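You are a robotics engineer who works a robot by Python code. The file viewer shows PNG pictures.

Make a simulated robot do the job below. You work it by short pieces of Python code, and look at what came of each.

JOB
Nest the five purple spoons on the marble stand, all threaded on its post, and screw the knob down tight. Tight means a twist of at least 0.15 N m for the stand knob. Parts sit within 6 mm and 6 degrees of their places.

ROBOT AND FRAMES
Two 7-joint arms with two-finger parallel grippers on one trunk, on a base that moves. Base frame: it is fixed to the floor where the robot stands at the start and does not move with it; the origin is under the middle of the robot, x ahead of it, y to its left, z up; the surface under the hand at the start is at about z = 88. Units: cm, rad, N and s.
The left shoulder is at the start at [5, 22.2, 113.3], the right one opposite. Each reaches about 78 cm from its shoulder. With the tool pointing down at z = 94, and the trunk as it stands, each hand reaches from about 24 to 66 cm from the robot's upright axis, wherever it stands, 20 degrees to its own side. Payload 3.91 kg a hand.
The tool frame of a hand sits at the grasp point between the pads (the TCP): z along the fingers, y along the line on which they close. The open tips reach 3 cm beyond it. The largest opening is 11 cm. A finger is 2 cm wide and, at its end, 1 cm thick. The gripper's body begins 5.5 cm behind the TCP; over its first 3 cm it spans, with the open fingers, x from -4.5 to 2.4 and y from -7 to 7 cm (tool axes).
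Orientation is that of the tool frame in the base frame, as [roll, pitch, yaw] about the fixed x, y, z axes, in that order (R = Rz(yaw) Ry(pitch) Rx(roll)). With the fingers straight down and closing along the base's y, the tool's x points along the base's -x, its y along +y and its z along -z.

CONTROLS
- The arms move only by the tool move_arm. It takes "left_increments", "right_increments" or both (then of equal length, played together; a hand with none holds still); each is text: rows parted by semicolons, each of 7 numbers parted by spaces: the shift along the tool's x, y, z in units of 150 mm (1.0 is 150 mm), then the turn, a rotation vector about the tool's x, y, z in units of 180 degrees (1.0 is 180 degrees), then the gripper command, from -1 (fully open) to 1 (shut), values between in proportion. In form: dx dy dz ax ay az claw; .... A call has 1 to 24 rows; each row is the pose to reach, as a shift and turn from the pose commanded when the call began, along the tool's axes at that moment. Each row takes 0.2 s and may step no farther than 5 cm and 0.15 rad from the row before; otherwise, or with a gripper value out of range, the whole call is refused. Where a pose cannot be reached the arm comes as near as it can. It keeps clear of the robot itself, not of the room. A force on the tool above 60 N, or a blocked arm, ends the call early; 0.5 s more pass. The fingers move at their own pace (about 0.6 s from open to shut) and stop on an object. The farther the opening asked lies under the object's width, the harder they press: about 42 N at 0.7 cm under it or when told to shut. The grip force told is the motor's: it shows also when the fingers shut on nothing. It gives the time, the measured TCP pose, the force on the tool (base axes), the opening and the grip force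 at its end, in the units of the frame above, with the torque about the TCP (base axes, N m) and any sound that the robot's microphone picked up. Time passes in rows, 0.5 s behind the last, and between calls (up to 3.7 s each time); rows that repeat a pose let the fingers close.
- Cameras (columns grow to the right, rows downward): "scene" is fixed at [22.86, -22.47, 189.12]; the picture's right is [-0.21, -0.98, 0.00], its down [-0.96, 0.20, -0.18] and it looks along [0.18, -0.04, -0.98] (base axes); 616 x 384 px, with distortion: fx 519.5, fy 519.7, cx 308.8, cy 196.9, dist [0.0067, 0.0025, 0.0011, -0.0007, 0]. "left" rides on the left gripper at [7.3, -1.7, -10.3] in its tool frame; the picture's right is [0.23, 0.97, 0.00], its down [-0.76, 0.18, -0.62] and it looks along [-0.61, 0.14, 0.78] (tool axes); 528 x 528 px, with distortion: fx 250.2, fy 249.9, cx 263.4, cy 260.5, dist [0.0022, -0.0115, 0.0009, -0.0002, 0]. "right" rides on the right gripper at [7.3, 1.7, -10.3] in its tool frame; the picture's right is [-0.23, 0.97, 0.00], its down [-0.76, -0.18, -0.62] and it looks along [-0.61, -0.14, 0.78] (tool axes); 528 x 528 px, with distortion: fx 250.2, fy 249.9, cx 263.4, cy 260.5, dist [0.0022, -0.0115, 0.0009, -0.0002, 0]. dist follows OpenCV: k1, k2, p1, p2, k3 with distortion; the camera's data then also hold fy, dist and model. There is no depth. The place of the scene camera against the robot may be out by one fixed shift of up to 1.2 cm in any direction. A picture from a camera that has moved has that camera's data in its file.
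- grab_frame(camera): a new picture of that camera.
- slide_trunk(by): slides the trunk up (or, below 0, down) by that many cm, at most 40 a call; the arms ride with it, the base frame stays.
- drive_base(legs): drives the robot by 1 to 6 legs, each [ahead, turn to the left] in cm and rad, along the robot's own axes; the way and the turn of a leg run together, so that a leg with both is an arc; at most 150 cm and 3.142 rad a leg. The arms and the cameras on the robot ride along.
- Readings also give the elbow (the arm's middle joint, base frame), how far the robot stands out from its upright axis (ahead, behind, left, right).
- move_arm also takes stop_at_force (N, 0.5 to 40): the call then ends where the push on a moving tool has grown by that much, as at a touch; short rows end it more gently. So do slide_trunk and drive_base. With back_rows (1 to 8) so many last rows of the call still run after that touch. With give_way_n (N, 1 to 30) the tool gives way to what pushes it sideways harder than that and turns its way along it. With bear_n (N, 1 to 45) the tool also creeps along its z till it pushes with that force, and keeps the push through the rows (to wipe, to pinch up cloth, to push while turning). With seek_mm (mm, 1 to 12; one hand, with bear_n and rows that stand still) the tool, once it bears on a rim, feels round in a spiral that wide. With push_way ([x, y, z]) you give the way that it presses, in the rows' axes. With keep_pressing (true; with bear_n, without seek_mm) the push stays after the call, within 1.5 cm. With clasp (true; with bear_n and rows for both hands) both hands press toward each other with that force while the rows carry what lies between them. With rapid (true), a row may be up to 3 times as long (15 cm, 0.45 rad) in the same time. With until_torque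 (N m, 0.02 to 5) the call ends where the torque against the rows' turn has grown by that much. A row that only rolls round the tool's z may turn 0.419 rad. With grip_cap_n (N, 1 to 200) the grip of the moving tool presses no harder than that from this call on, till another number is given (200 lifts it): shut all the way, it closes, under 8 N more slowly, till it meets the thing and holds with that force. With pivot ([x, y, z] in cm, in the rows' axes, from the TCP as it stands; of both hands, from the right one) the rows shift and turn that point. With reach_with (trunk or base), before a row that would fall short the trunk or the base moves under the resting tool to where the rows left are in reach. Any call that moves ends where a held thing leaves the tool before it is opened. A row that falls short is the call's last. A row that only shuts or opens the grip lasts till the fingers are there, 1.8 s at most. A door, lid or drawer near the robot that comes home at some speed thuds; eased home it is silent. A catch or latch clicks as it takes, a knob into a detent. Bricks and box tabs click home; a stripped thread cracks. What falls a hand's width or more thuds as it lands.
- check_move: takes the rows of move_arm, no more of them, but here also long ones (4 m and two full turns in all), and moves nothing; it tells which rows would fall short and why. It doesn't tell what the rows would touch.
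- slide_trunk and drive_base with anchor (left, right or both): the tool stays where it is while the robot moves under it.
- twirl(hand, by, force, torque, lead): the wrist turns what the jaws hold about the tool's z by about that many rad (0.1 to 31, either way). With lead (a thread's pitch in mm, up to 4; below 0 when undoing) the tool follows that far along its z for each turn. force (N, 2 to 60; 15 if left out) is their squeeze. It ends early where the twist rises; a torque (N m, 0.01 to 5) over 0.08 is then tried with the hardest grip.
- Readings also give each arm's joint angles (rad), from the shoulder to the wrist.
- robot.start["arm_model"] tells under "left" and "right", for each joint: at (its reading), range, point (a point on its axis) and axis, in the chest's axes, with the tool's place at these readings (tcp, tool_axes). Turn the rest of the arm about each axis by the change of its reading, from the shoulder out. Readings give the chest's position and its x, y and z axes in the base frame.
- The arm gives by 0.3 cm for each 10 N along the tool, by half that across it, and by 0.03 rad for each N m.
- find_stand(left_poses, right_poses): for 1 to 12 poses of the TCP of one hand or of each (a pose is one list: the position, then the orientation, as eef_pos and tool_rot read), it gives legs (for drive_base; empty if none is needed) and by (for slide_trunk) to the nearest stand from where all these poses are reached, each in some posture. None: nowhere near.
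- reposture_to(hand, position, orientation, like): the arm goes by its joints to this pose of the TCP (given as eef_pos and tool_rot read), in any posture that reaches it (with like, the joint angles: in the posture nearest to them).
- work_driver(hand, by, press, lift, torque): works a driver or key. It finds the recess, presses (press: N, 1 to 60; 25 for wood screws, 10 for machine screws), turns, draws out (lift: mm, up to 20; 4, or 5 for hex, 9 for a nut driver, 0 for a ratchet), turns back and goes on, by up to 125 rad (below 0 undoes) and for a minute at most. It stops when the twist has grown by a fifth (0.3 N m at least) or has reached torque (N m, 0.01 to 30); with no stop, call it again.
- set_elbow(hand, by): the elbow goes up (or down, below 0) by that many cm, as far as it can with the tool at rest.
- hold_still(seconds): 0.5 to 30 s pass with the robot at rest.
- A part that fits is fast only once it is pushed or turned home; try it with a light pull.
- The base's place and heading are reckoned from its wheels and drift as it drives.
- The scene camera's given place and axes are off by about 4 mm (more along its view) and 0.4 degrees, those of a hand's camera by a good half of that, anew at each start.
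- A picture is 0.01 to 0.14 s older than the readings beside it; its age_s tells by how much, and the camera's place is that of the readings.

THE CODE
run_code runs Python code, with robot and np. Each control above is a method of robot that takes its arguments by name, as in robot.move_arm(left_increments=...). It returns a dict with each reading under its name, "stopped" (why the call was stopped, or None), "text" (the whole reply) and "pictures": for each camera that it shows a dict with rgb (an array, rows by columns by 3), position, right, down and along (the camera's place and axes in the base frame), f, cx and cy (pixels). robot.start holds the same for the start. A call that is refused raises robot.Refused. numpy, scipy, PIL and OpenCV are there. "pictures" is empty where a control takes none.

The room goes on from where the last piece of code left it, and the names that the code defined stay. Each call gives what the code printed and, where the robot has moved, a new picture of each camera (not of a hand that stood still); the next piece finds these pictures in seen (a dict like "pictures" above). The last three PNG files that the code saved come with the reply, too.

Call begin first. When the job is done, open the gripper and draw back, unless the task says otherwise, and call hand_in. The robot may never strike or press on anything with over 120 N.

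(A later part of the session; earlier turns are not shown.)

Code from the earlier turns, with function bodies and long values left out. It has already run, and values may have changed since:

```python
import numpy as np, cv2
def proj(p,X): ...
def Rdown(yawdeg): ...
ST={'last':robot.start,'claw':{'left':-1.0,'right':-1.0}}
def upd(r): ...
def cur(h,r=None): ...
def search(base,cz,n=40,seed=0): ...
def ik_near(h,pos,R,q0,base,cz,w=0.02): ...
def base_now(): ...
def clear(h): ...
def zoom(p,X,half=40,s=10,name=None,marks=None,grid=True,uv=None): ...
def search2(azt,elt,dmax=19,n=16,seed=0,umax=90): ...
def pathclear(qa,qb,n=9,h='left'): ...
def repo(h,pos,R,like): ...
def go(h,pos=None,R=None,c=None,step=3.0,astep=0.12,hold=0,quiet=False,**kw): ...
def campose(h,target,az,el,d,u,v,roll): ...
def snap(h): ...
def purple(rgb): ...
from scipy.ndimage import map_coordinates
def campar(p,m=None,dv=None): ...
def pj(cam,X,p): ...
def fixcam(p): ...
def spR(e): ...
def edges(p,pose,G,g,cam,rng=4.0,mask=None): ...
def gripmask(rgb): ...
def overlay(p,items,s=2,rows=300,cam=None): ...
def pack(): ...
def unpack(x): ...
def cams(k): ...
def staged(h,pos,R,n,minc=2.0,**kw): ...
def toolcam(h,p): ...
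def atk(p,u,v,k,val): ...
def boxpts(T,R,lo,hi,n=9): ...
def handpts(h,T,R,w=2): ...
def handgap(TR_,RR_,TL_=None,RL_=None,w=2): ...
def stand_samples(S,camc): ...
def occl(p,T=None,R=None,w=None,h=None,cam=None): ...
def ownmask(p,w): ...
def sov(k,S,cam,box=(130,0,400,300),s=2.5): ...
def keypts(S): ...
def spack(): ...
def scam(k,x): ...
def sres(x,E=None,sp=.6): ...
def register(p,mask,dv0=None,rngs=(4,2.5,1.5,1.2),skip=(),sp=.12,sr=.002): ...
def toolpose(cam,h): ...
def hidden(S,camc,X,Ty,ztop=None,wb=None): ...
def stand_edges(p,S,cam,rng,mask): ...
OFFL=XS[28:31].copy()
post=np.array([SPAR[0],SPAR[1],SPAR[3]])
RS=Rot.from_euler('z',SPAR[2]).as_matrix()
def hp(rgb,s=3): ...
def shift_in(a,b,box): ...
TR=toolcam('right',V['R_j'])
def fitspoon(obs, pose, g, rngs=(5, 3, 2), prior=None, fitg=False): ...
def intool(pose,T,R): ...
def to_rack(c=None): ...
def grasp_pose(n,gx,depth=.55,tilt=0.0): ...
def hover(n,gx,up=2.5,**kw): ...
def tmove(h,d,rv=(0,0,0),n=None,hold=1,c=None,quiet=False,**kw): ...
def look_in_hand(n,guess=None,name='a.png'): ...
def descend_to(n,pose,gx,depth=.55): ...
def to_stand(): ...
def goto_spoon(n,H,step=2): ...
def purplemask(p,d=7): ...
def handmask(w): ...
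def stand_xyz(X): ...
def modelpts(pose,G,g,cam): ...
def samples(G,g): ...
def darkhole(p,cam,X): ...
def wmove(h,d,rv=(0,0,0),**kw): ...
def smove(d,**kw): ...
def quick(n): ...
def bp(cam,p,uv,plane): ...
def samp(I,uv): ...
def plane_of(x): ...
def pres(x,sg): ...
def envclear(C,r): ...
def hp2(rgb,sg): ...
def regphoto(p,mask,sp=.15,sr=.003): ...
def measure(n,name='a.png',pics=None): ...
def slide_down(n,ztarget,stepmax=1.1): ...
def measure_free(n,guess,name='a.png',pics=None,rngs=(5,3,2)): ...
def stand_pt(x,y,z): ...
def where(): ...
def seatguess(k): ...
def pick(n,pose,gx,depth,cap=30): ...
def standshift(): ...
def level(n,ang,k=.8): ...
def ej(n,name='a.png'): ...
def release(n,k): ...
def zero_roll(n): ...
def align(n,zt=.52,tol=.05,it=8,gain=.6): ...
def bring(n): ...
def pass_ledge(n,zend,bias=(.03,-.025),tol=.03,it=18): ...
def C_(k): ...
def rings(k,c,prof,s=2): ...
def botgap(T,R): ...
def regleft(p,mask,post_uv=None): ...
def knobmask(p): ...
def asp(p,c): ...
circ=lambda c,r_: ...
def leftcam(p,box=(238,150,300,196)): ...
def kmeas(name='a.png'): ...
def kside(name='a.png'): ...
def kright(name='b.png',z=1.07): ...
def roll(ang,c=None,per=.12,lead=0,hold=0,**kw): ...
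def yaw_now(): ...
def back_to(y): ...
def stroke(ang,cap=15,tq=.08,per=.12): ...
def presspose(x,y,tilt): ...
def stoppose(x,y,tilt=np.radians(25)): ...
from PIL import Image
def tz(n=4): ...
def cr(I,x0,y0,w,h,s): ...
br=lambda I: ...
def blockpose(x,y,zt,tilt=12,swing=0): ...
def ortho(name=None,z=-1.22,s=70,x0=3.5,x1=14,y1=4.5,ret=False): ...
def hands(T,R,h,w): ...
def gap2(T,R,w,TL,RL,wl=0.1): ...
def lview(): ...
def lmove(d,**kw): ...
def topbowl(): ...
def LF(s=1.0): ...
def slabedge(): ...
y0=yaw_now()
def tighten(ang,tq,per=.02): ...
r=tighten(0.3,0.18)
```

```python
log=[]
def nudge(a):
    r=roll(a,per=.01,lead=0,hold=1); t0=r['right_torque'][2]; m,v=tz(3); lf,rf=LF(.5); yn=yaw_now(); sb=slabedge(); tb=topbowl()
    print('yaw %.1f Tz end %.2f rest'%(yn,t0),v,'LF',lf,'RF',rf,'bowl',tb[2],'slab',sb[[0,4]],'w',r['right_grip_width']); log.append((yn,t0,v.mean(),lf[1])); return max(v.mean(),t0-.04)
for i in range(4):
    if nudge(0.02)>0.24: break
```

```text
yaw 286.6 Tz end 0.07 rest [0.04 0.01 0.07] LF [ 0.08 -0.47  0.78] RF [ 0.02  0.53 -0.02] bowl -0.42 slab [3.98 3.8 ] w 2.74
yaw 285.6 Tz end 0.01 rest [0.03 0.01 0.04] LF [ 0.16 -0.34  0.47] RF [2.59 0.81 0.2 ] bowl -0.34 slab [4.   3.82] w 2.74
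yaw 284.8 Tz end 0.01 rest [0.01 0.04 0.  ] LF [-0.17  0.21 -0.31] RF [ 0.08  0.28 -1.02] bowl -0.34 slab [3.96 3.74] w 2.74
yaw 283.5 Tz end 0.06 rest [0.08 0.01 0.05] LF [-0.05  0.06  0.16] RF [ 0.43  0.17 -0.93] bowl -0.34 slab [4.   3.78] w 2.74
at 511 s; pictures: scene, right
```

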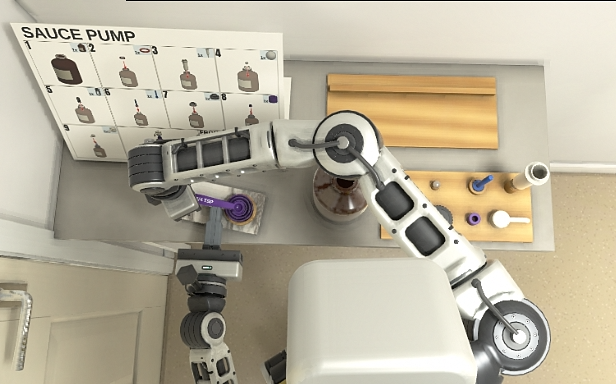

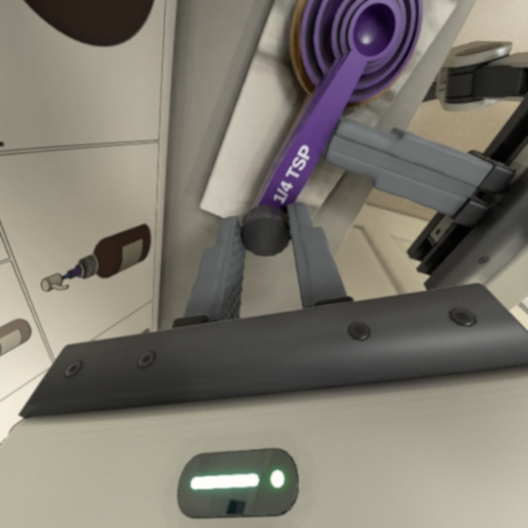

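```python
def kcrop():
    I=np.mean([snap('right')['rgb'].astype(np.float32) for _ in range(3)],0); I=np.clip((I/255.)**.55*330,0,255).astype(np.uint8); return cr(I,230,195,72,72,9)
K0=kcrop()
r=tighten(0.3,0.25)
K1=kcrop(); Image.fromarray(np.hstack([K0,K1])).save('a.png')
```

```text
turned 17.0 | stop: None | T [0.04, 0.02, 0.06] F [0.8, -0.8, -2.2] LF [ 0.4 -0.8 -0.2] gf 12.1
 rest (array([ 0.015, -0.018,  0.04 ]), array([0.04, 0.08, 0.04, 0.  ])) (array([ 0.01,  0.  , -0.07]), array([ 0.16,  0.51, -1.57]))
 bowl [13.03  9.5  -0.42] slab [3.98 3.9  3.84 3.76 3.72] yaw 266.1
at 517 s; pictures: scene, right, a.png
```

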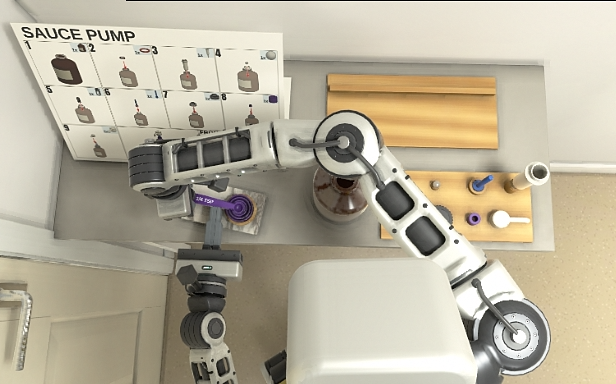

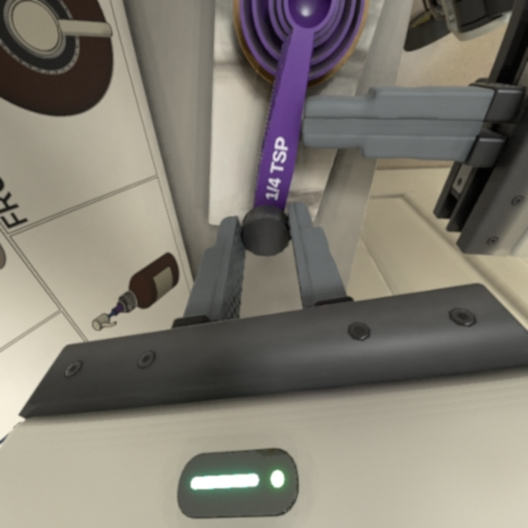

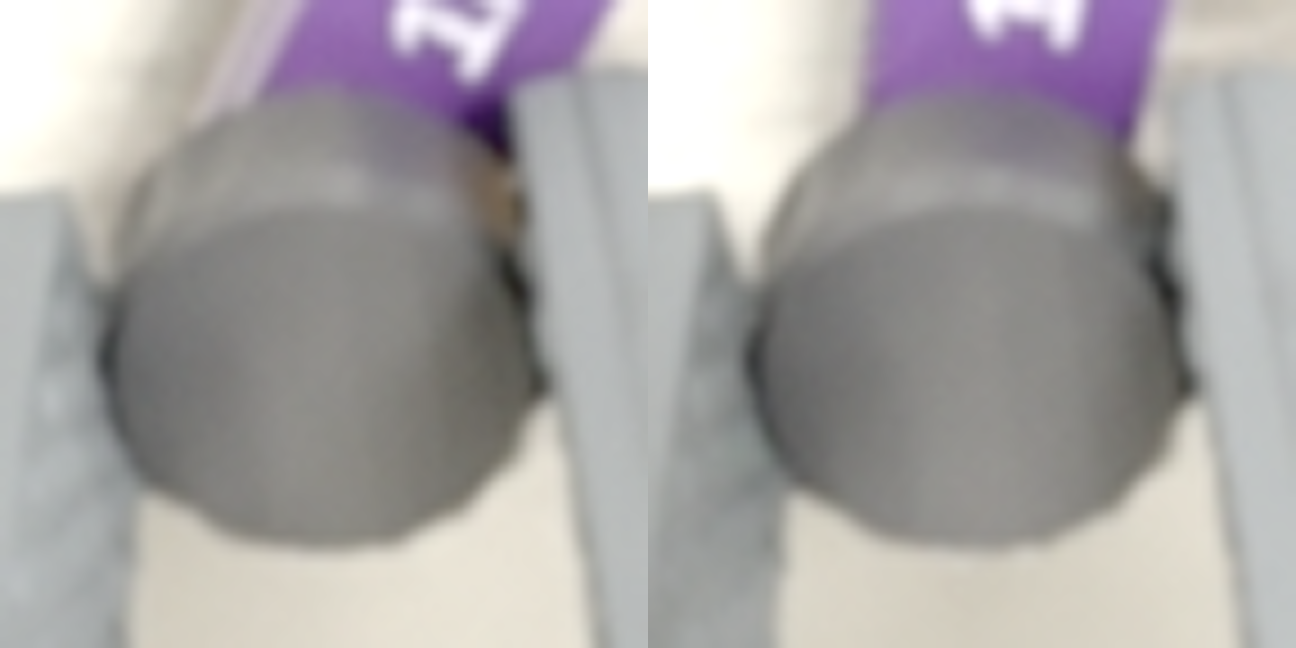

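```python
T,R=cur('right'); TL,RL=cur('left'); print([(y,gap2(T,Rdown(y),3.7,TL+OFFL,RL)[0]) for y in range(341,205,-12)])
r=tighten(0.58,0.15,per=.025)
K2=kcrop(); Image.fromarray(np.hstack([K1,K2])).save('a.png')
```

```text
[(341, 1.7), (329, 1.8), (317, 1.8), (305, 1.7), (293, 1.7), (281, 2.1), (269, 2.6), (257, 3.1), (245, 3.5), (233, 4.0), (221, 3.3), (209, 2.4)]
right pos [45.28, -3.91, 96.46] rot [-3.137, -0.006, -1.694] F [0.7, -0.3, -0.3] T [0.04, 0.0, 0.06] w 2.74 gf 12.5 
   q [1.6, -0.04, -1.861, 1.117, 1.724, -1.328, 0.009] elb [40.17, -31.48, 122.23] chest z 121.92 stopped stopped in row 4 (right hand): the torque grew by the amount asked; the commanded pose is now the measured one
turned 3.2 | stop: stopped in row 4 (right hand): the torque grew by the amount asked; the commanded pose is now the measured one | T [0.04, 0.0, 0.06] F [0.7, -0.3, -0.3] LF [ 0.4 -0.4 -0.1] gf 12.5
 rest (array([0.025, 0.03 , 0.057]), array([0.06, 0.06, 0.05, 0.06])) (array([-0.07, -0.41, -0.13]), array([-1.07, -0.58, -0.26]))
 bowl [13.17  9.44 -0.08] slab [4.   3.94 3.88 3.8  3.76] yaw 263.1
at 521 s; pictures: scene, right, a.png
```

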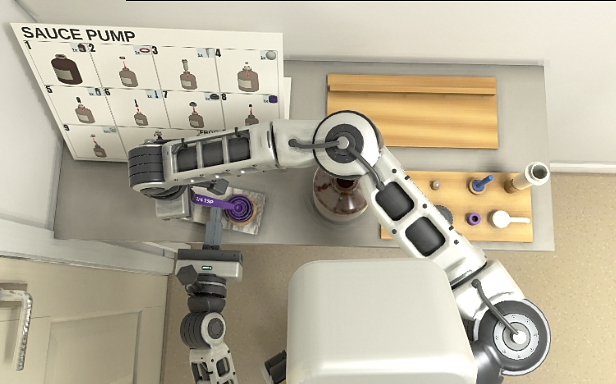

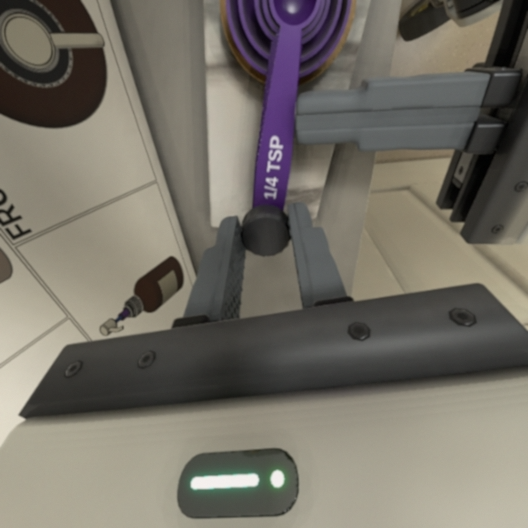

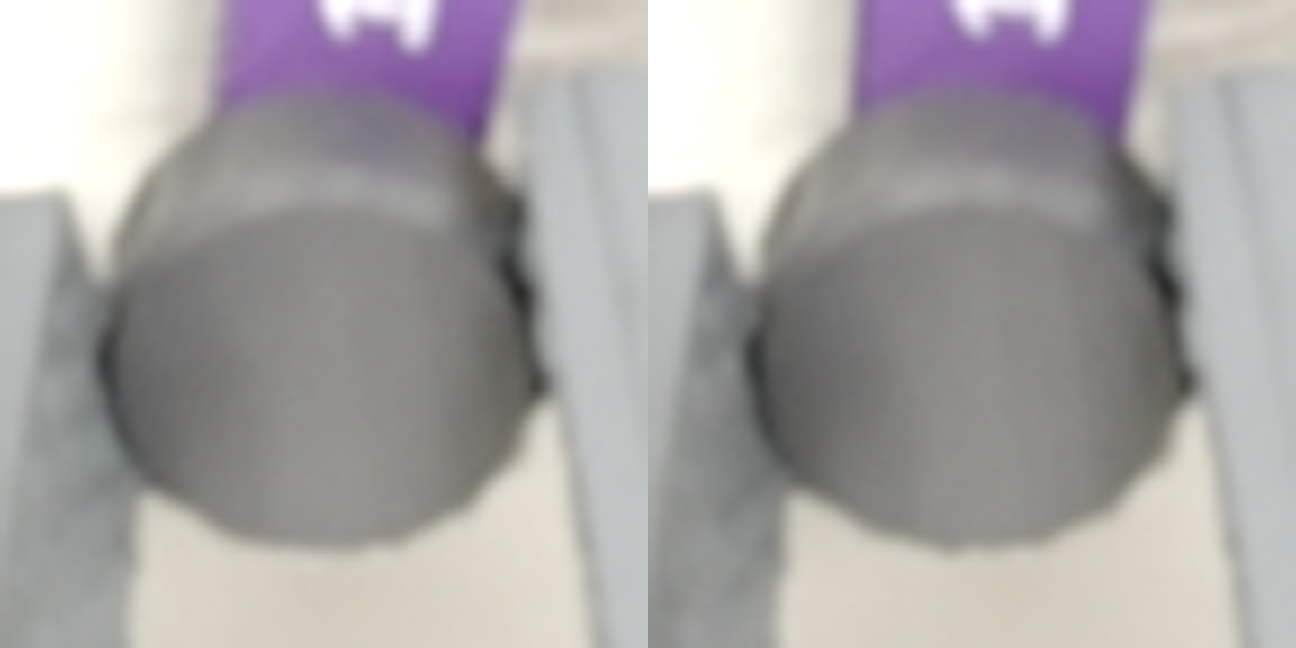

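```python
r=tighten(0.55,0.25,per=.024)
K3=kcrop(); Image.fromarray(np.hstack([K2,K3])).save('a.png'); ortho('b.png')
```

```text
turned 31.2 | stop: None | T [-0.02, -0.12, 0.15] F [2.9, 0.2, -0.2] LF [ 0.6  0.2 -0.2] gf 14.0
 rest (array([-0.022, -0.132,  0.09 ]), array([0.1 , 0.09, 0.06, 0.11])) (array([ 0.88, -0.85, -0.26]), array([-1.9 ,  2.19, -0.13]))
 bowl [17.83  9.66 -0.54] slab [4.04 3.94 3.86 3.78 3.7 ] yaw 231.5
at 531 s; pictures: scene, right, a.png, b.png
```

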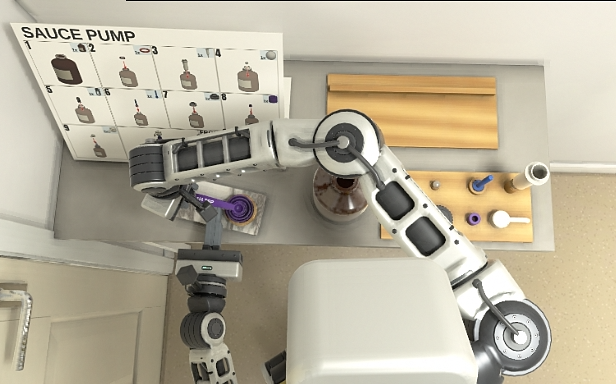

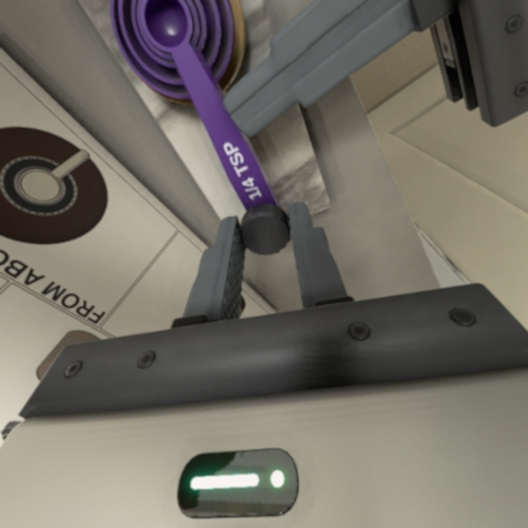

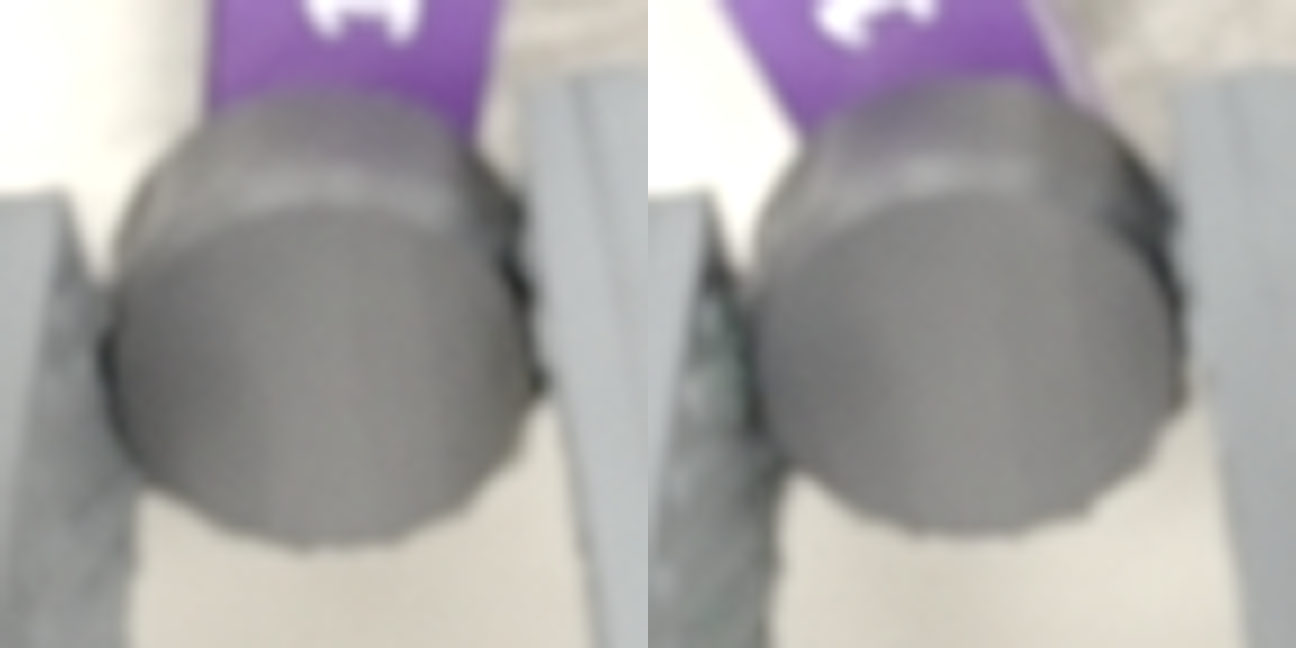

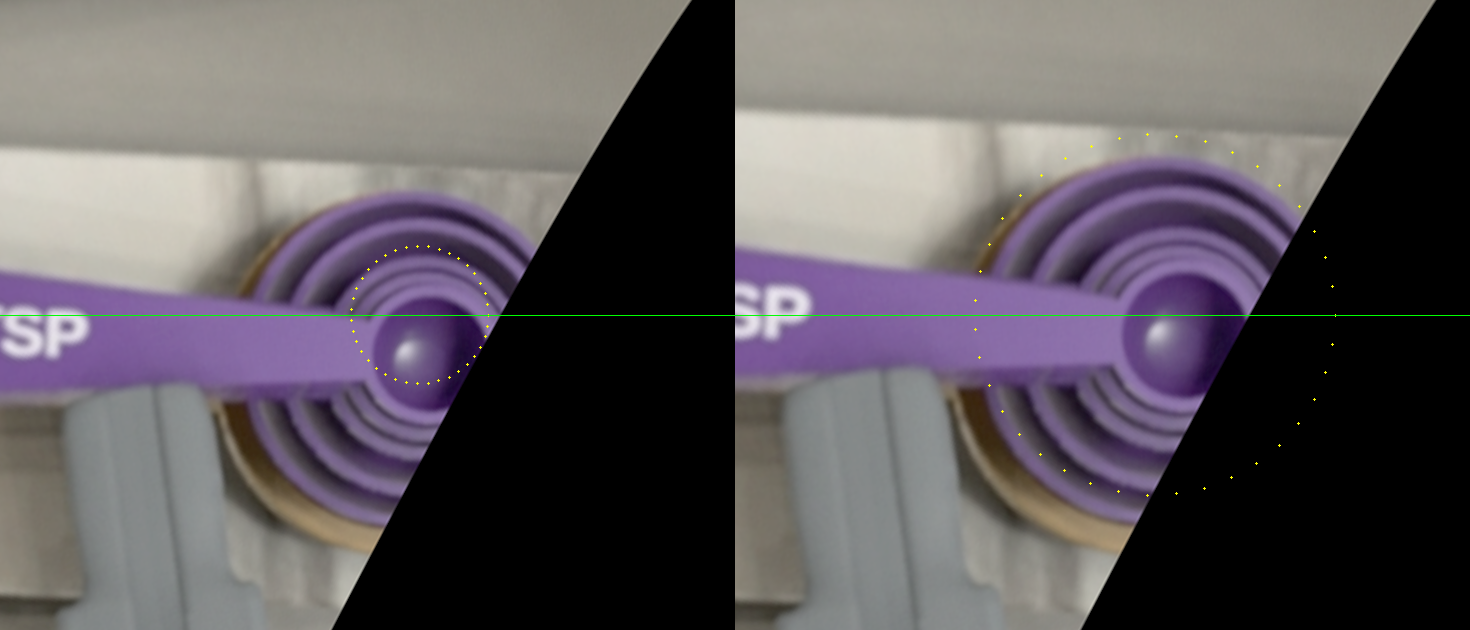

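```python
r=back_to(292); print(r['right_eef_pos'],r['right_elbow'],r['right_joint angles'])
c=kright(z=1.3); print(LF(.5)); print(topbowl(),slabedge()); lview()
K4=kcrop(); Image.fromarray(K4).save('c.png')
```

```text
[45.37, -3.78, 96.39] [40.04, -31.45, 121.65] [1.566, -0.033, -1.819, 1.115, 1.674, -1.351, -0.496]
knob in tool (if top at z=1.30) [-0.007 -0.025]
(array([ 0.01, -0.35,  0.27]), array([ 0.34, -0.36, -0.31]))
[25.    9.54 -0.44] [4.1  4.   3.92 3.84 3.74]
left tip in stand (kinematics) [ 5.55 -1.52 -1.71]
at 535 s; pictures: scene, right, a.png, b.png, c.png
```

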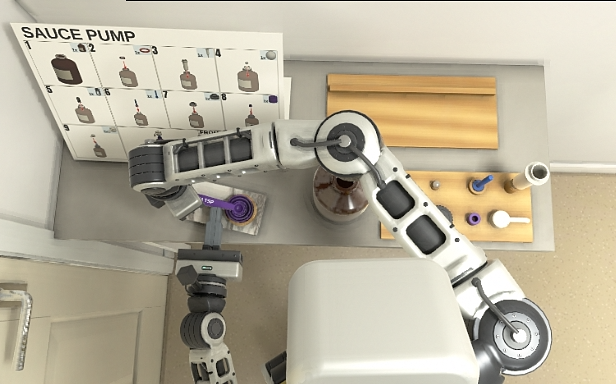

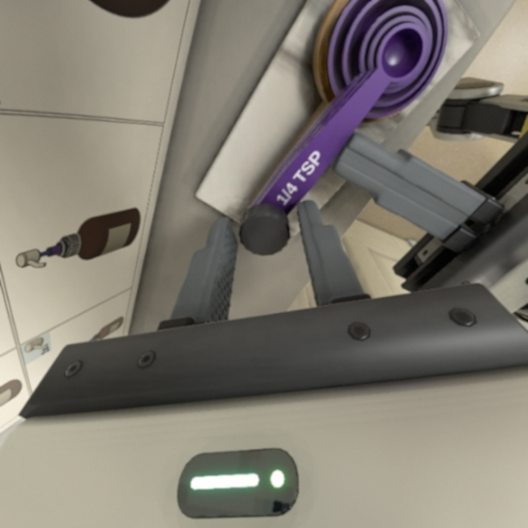

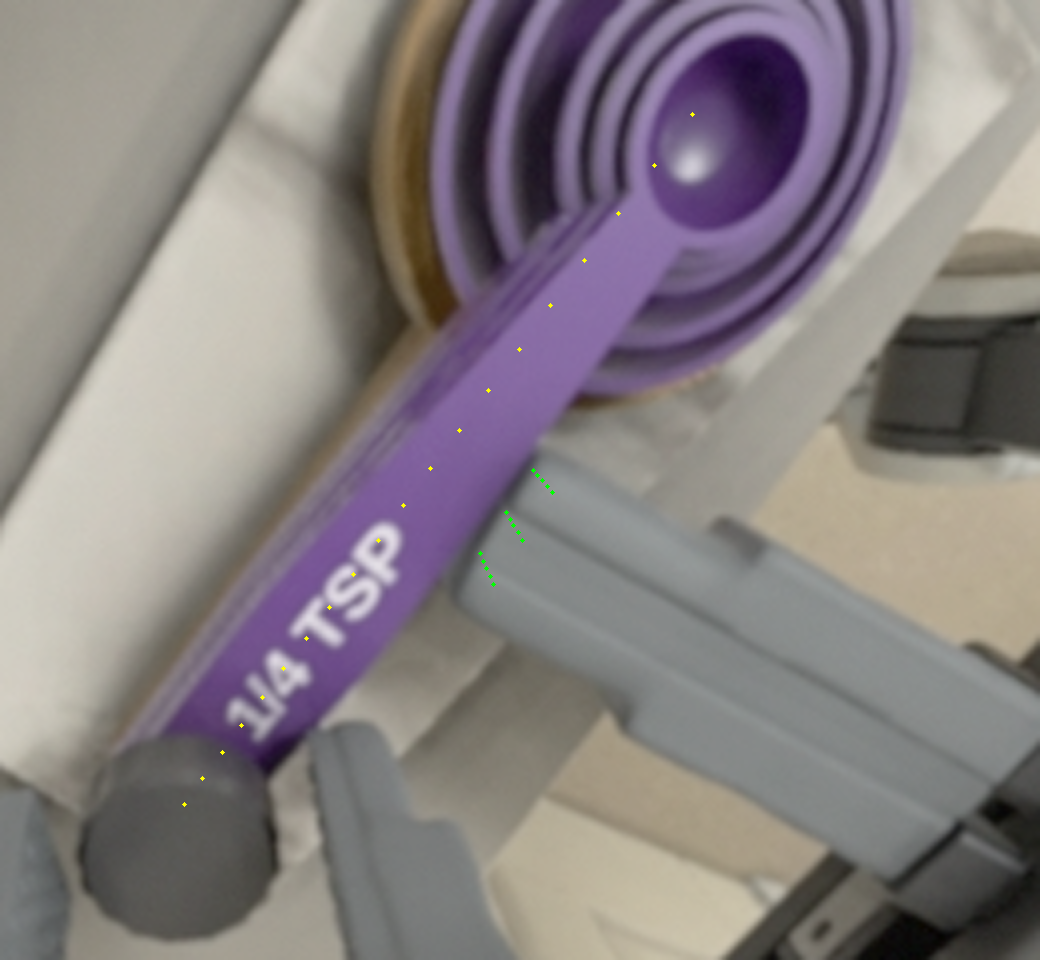

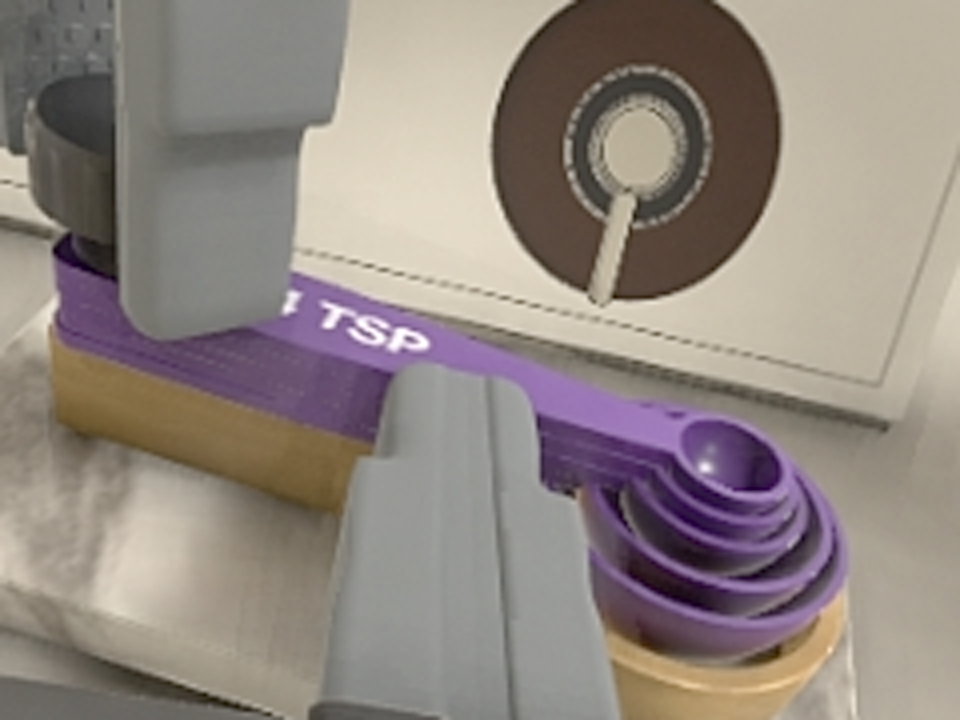

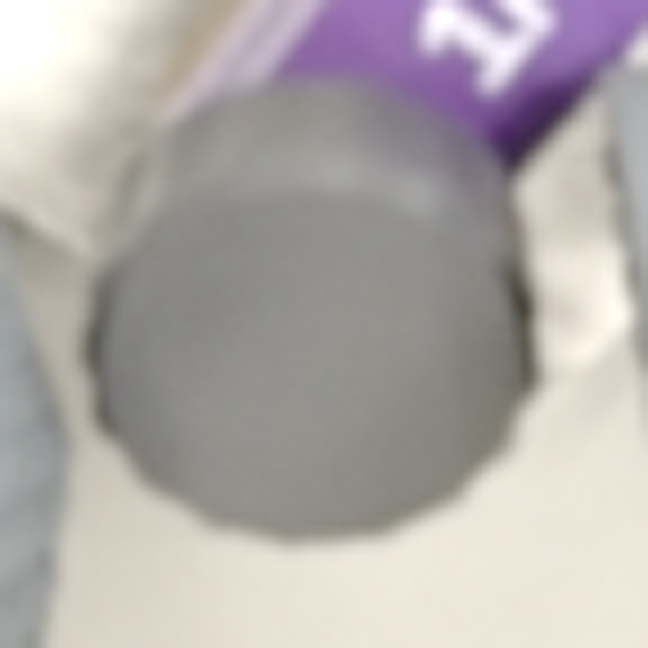

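```python
r=tmove('right',[0.04,-0.06,-0.15],hold=1,quiet=True); c=kright(z=1.4); print(r['right_eef_pos'])
r=tmove('right',[0,0,0],c=1.0,hold=5,quiet=True,grip_cap_n=45); print('w',r['right_grip_width'],'gf',r['right_grasp_force'],tz(),LF(.5))
K5=kcrop()
r=tighten(0.48,0.25,per=.02)
K6=kcrop(); Image.fromarray(np.hstack([K5,K6])).save('a.png')
```

```text
knob in tool (if top at z=1.40) [0.007 0.046]
[45.43, -3.88, 96.77]
w 2.69 gf 42.0 (array([ 0.025, -0.02 ,  0.02 ]), array([0.02, 0.02, 0.04, 0.  ])) (array([ 0.08, -0.14,  0.09]), array([ 0.08, -0.02, -0.12]))
right pos [45.47, -3.89, 96.77] rot [-3.138, -0.004, -1.319] F [1.6, -1.0, 0.0] T [0.0, 0.01, 0.01] w 2.69 gf 42.0 
   q [1.587, -0.035, -1.841, 1.117, 1.702, -1.337, -0.363] elb [40.08, -31.24, 122.0] chest z 122.24 stopped stopped in row 8 (right hand): the torque grew by the amount asked; the commanded pose is now the measured one
turned 7.4 | stop: stopped in row 8 (right hand): the torque grew by the amount asked; the commanded pose is now the measured one | T [0.0, 0.01, 0.01] F [1.6, -1.0, 0.0] LF [0.4 0.4 0.1] gf 42.0
 rest (array([0.022, 0.002, 0.008]), array([ 0.02, -0.01, -0.01,  0.03])) (array([ 0.26, -0.18,  0.28]), array([0.18, 0.16, 0.33]))
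 bowl [25.    9.66 -0.62] slab [4.02 3.92 3.82 3.72 3.64] yaw 284.5
at 545 s; pictures: scene, right, b.png, a.png
```

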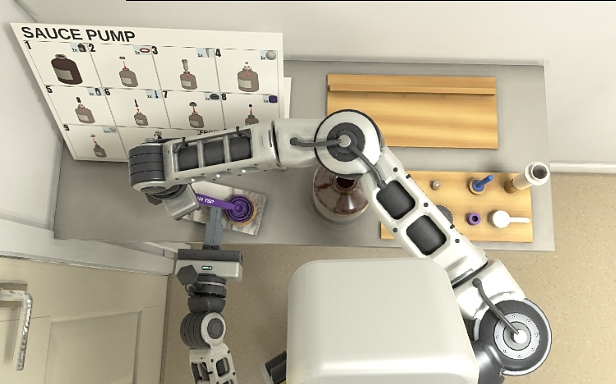

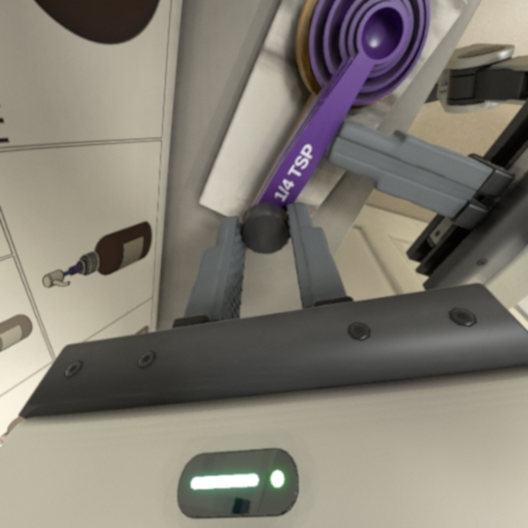

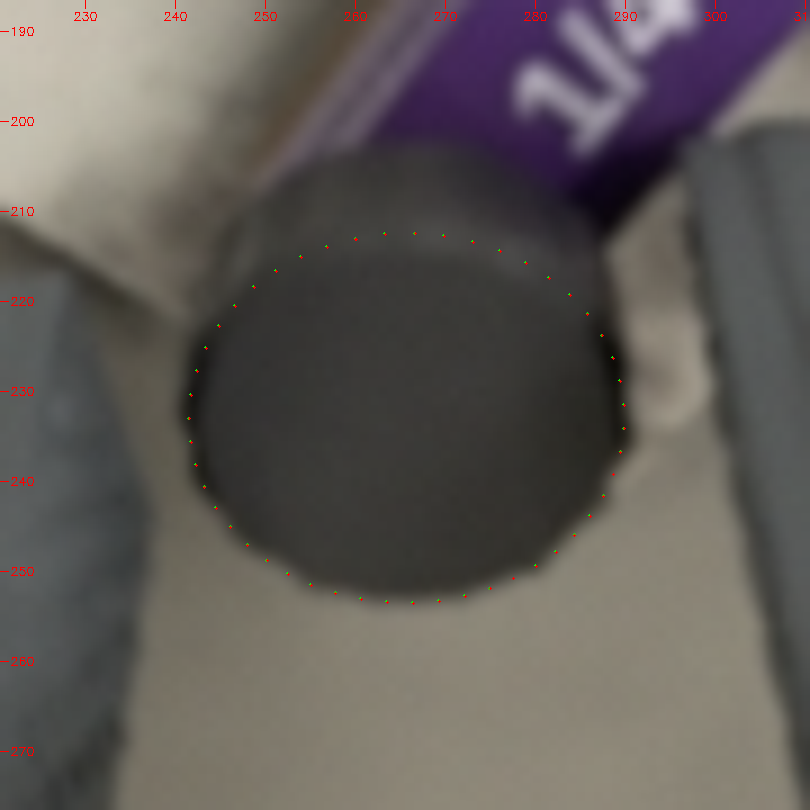

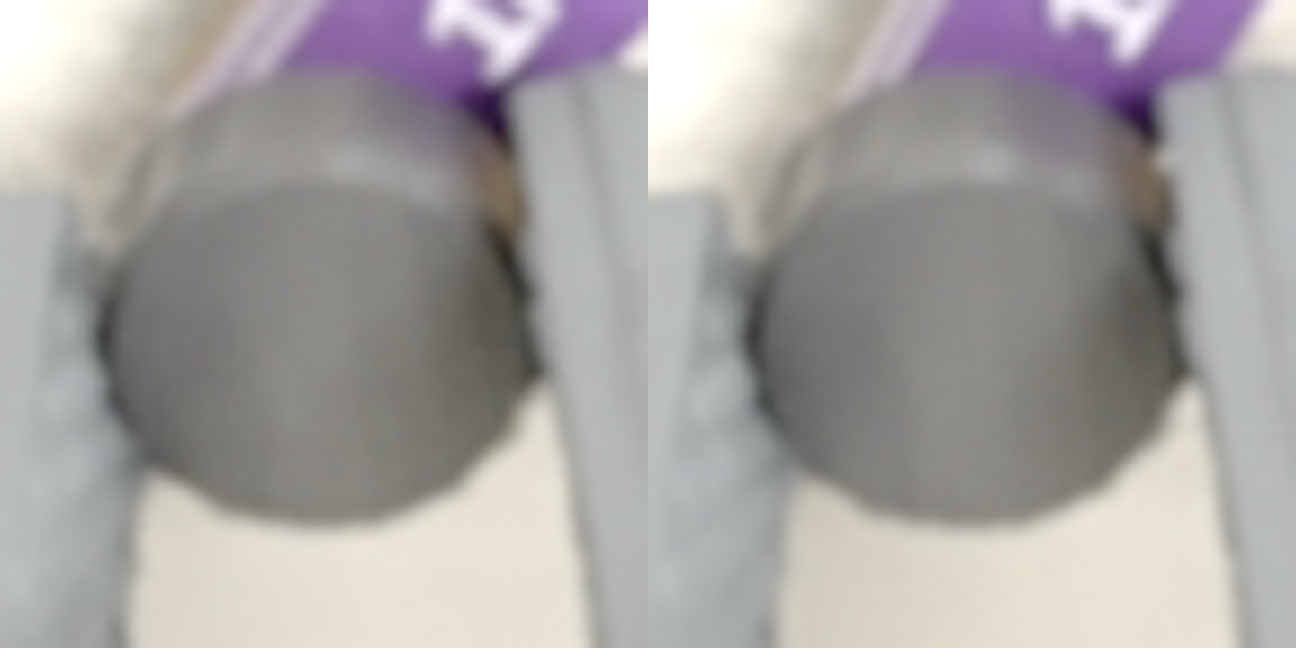

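```python
def nudge(a,tq=.4,per=.005):
    r=roll(a,per=per,lead=0,hold=1,until_torque=tq); t0=r['right_torque'][2]; m,v=tz(3); lf,rf=LF(.5); yn=yaw_now(); sb=slabedge(); tb=topbowl()
    print('yaw %.1f Tz end %.2f rest'%(yn,t0),v,'LF',lf,'RF',rf,'bowl',tb[1:],'slab',sb[[0,4]],r['stopped']); log.append((yn,t0,v.mean(),lf[1])); return max(v.mean(),t0-.04) if not r['stopped'] else 9
for i in range(4):
    if nudge(0.02)>0.22: break
K7=kcrop(); Image.fromarray(np.hstack([K6,K7])).save('a.png')
```

```text
yaw 283.7 Tz end 0.04 rest [0.   0.03 0.03] LF [-0.24 -0.24 -0.18] RF [ 0.08  0.19 -0.14] bowl [ 9.66 -0.62] slab [4.04 3.62] None
yaw 282.3 Tz end 0.05 rest [0.02 0.03 0.06] LF [ 0.14 -0.17  0.12] RF [-0.04  0.23  0.04] bowl [ 9.56 -0.62] slab [4.   3.58] None
yaw 281.3 Tz end 0.07 rest [0.03 0.02 0.03] LF [ 0.38 -0.17  0.08] RF [-0.29 -0.05 -0.1 ] bowl [ 9.58 -0.54] slab [4.02 3.64] None
yaw 280.0 Tz end 0.08 rest [ 0.11 -0.01  0.02] LF [-0.25 -0.01  0.14] RF [-0.7   0.45  0.42] bowl [ 9.58 -0.54] slab [4.02 3.6 ] None
at 558 s; pictures: scene, right, a.png
```

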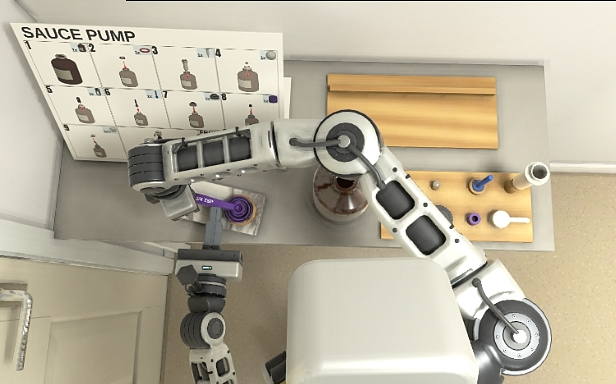

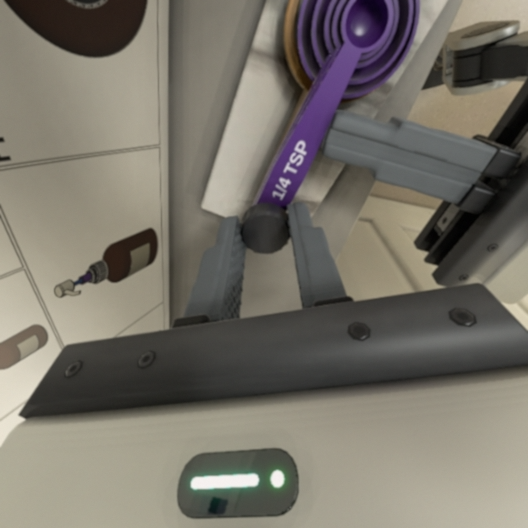

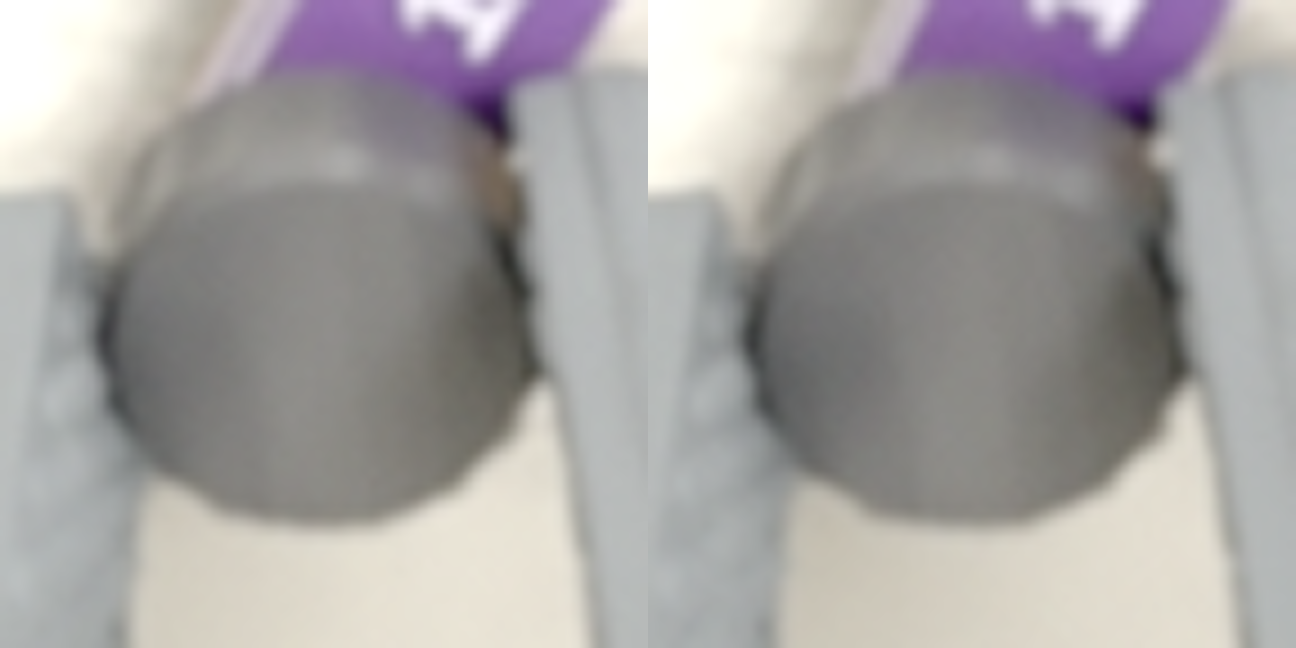

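```python
def probe(ang,tq,per):
    y0=yaw_now(); r=roll(ang,per=per,lead=0,until_torque=tq)
    s=r['stopped']; print('tq %.2f per %.3f turned %.1f of %.1f'%(tq,per,y0-yaw_now(),np.degrees(ang)),'|',s[:18] if s else None,'| T',r['right_torque'],'F',r['right_wrist_force'],'LF',(np.array(r['left_wrist_force'])@RS).round(1), 'LT', r['left_torque']); return r
import io,contextlib
def q(f,*a,**k):
    b=io.StringIO()
    with contextlib.redirect_stdout(b): r=f(*a,**k)
    print('\n'.join(l for l in b.getvalue().split('\n') if l.startswith('tq') or '>>' in l)); return r
for tq in (0.08,0.12,0.17,0.22):
    r=q(probe,0.06,tq,0.005)
print(tz(),LF(.5),topbowl(),slabedge(),yaw_now())
```

```text
tq 0.08 per 0.005 turned 2.2 of 3.4 | stopped in row 8 ( | T [0.03, 0.04, 0.02] F [-0.3, -0.3, 0.1] LF [ 0.4 -0.4  0.1] LT [-0.03, 0.0, 0.03]
tq 0.12 per 0.005 turned 2.9 of 3.4 | None | T [-0.05, 0.03, 0.15] F [2.0, 2.2, -0.2] LF [-0.5 -0.1  0. ] LT [-0.01, 0.0, 0.0]
tq 0.17 per 0.005 turned 3.5 of 3.4 | None | T [-0.06, 0.01, 0.14] F [0.8, -0.2, 1.9] LF [ 0.2  0.6 -0.9] LT [0.01, -0.01, 0.02]
tq 0.22 per 0.005 turned 3.4 of 3.4 | None | T [-0.04, -0.01, 0.24] F [0.8, 0.0, 3.1] LF [-0.3  0.1 -0.2] LT [-0.03, -0.01, -0.06]
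(array([-0.012,  0.005,  0.105]), array([0.09, 0.1 , 0.11, 0.12])) (array([ 0.23, -0.57, -0.09]), array([0.3 , 0.89, 2.65])) [12.89  9.58 -0.62] [3.98 3.88 3.76 3.64 3.54] 267.69649920442436
at 573 s; pictures: scene, right
```

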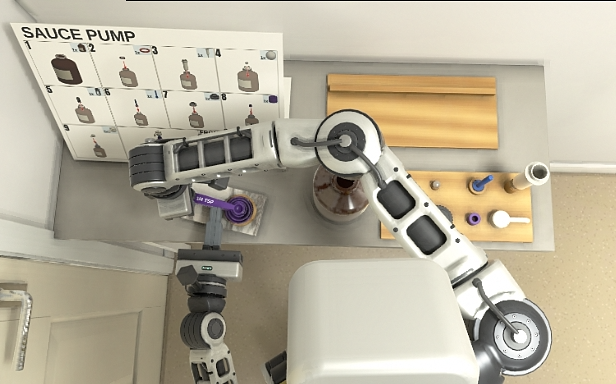

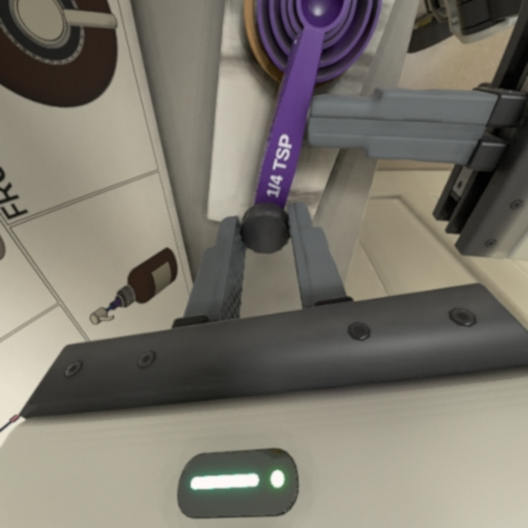

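```python
for i in range(5):
    r=q(probe,0.1,0.33,0.007); print('    yaw %.1f'%yaw_now(),'slab',slabedge())
    if r['stopped'] or r['right_torque'][2]>=0.3: break
print(tz(),LF(.5)); K8=kcrop(); Image.fromarray(np.hstack([K7,K8])).save('a.png'); ortho('b.png')
```

```text
tq 0.33 per 0.007 turned 5.0 of 5.7 | None | T [-0.05, -0.01, 0.33] F [1.3, -0.6, 2.6] LF [-0.2  0.5 -0.5] LT [0.05, 0.02, -0.04]
    yaw 262.7 slab [3.98 3.86 3.74 3.62 3.52]
(array([-0.018, -0.002,  0.138]), array([0.16, 0.12, 0.14, 0.13])) (array([ 0.11, -0.76,  0.11]), array([0.09, 1.22, 3.13]))
at 580 s; pictures: scene, right, a.png, b.png
```

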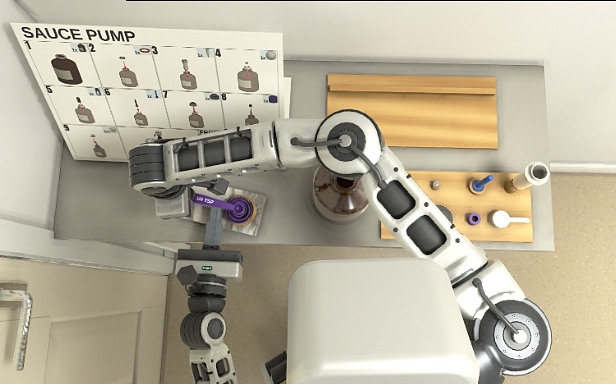

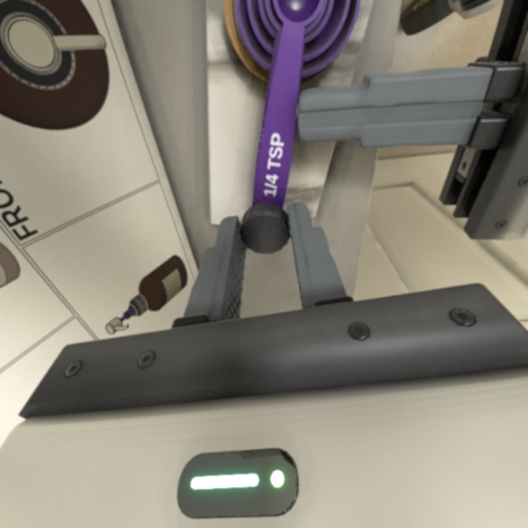

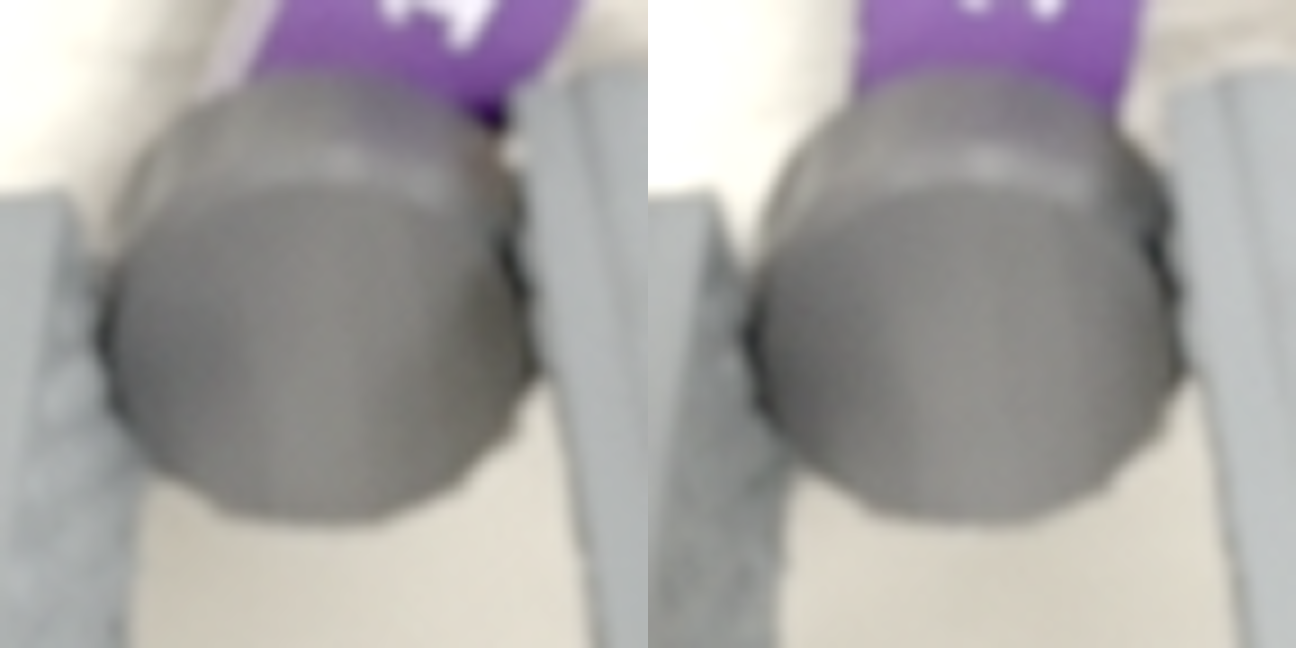

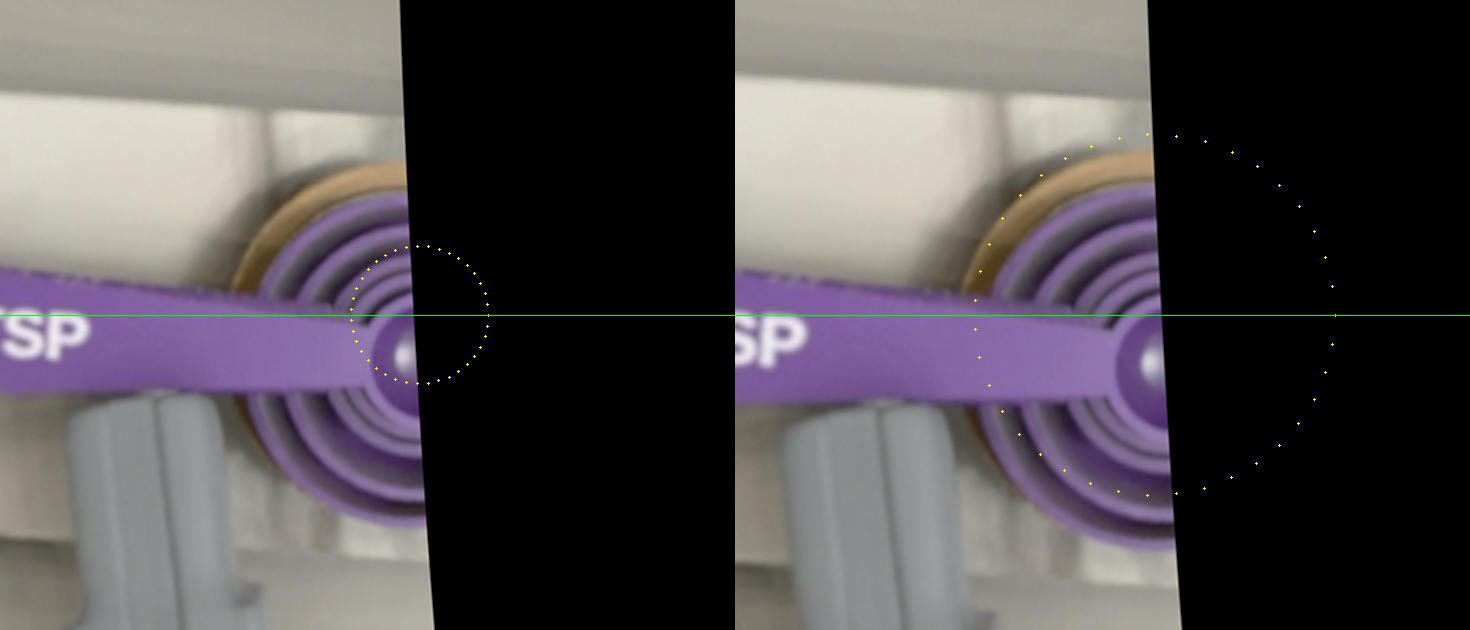

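```python
def j7(): return ST['last']['right_joint angles'][6]
for i in range(5):
    r=roll(0.005,per=.0025,lead=0,hold=8,until_torque=.3); t0=r['right_torque'][2]; c0=r['clock']; m,v=tz(3)
    print('yaw %.2f j7 %.3f T after hold %.2f'%(yaw_now(),j7(),t0),'rest',v,'dt %.1f'%(ST['last']['clock']-c0),'LF',(np.array(ST['last']['left_mean force'])@RS).round(1),'RF',ST['last']['right_mean force'],slabedge()[[0,4]],r['stopped'])
    if r['stopped'] or v.mean()>.22: break
```

```text
yaw 261.62 j7 0.035 T after hold 0.07 rest [0.07 0.12 0.12] dt 1.5 LF [ 0.1 -0.4  0.2] RF [1.12, -0.5, 2.86] [3.98 3.52] None
yaw 261.34 j7 0.044 T after hold 0.08 rest [0.07 0.08 0.06] dt 1.5 LF [-0.3 -0.7 -0.1] RF [0.81, -0.54, 2.72] [4.   3.52] None
yaw 261.22 j7 0.044 T after hold 0.09 rest [0.11 0.09 0.06] dt 1.5 LF [-0.2 -0.7 -0.3] RF [0.59, -0.09, 2.5] [3.98 3.5 ] None
yaw 260.88 j7 0.051 T after hold 0.13 rest [0.04 0.04 0.1 ] dt 1.5 LF [ 0.3 -0.5  0. ] RF [0.51, 0.31, 0.03] [4.   3.52] None
yaw 260.48 j7 0.056 T after hold 0.09 rest [0.07 0.12 0.1 ] dt 1.5 LF [-0.3  0.2 -0.2] RF [0.78, -0.31, 2.94] [3.98 3.5 ] None
at 599 s; pictures: scene
```

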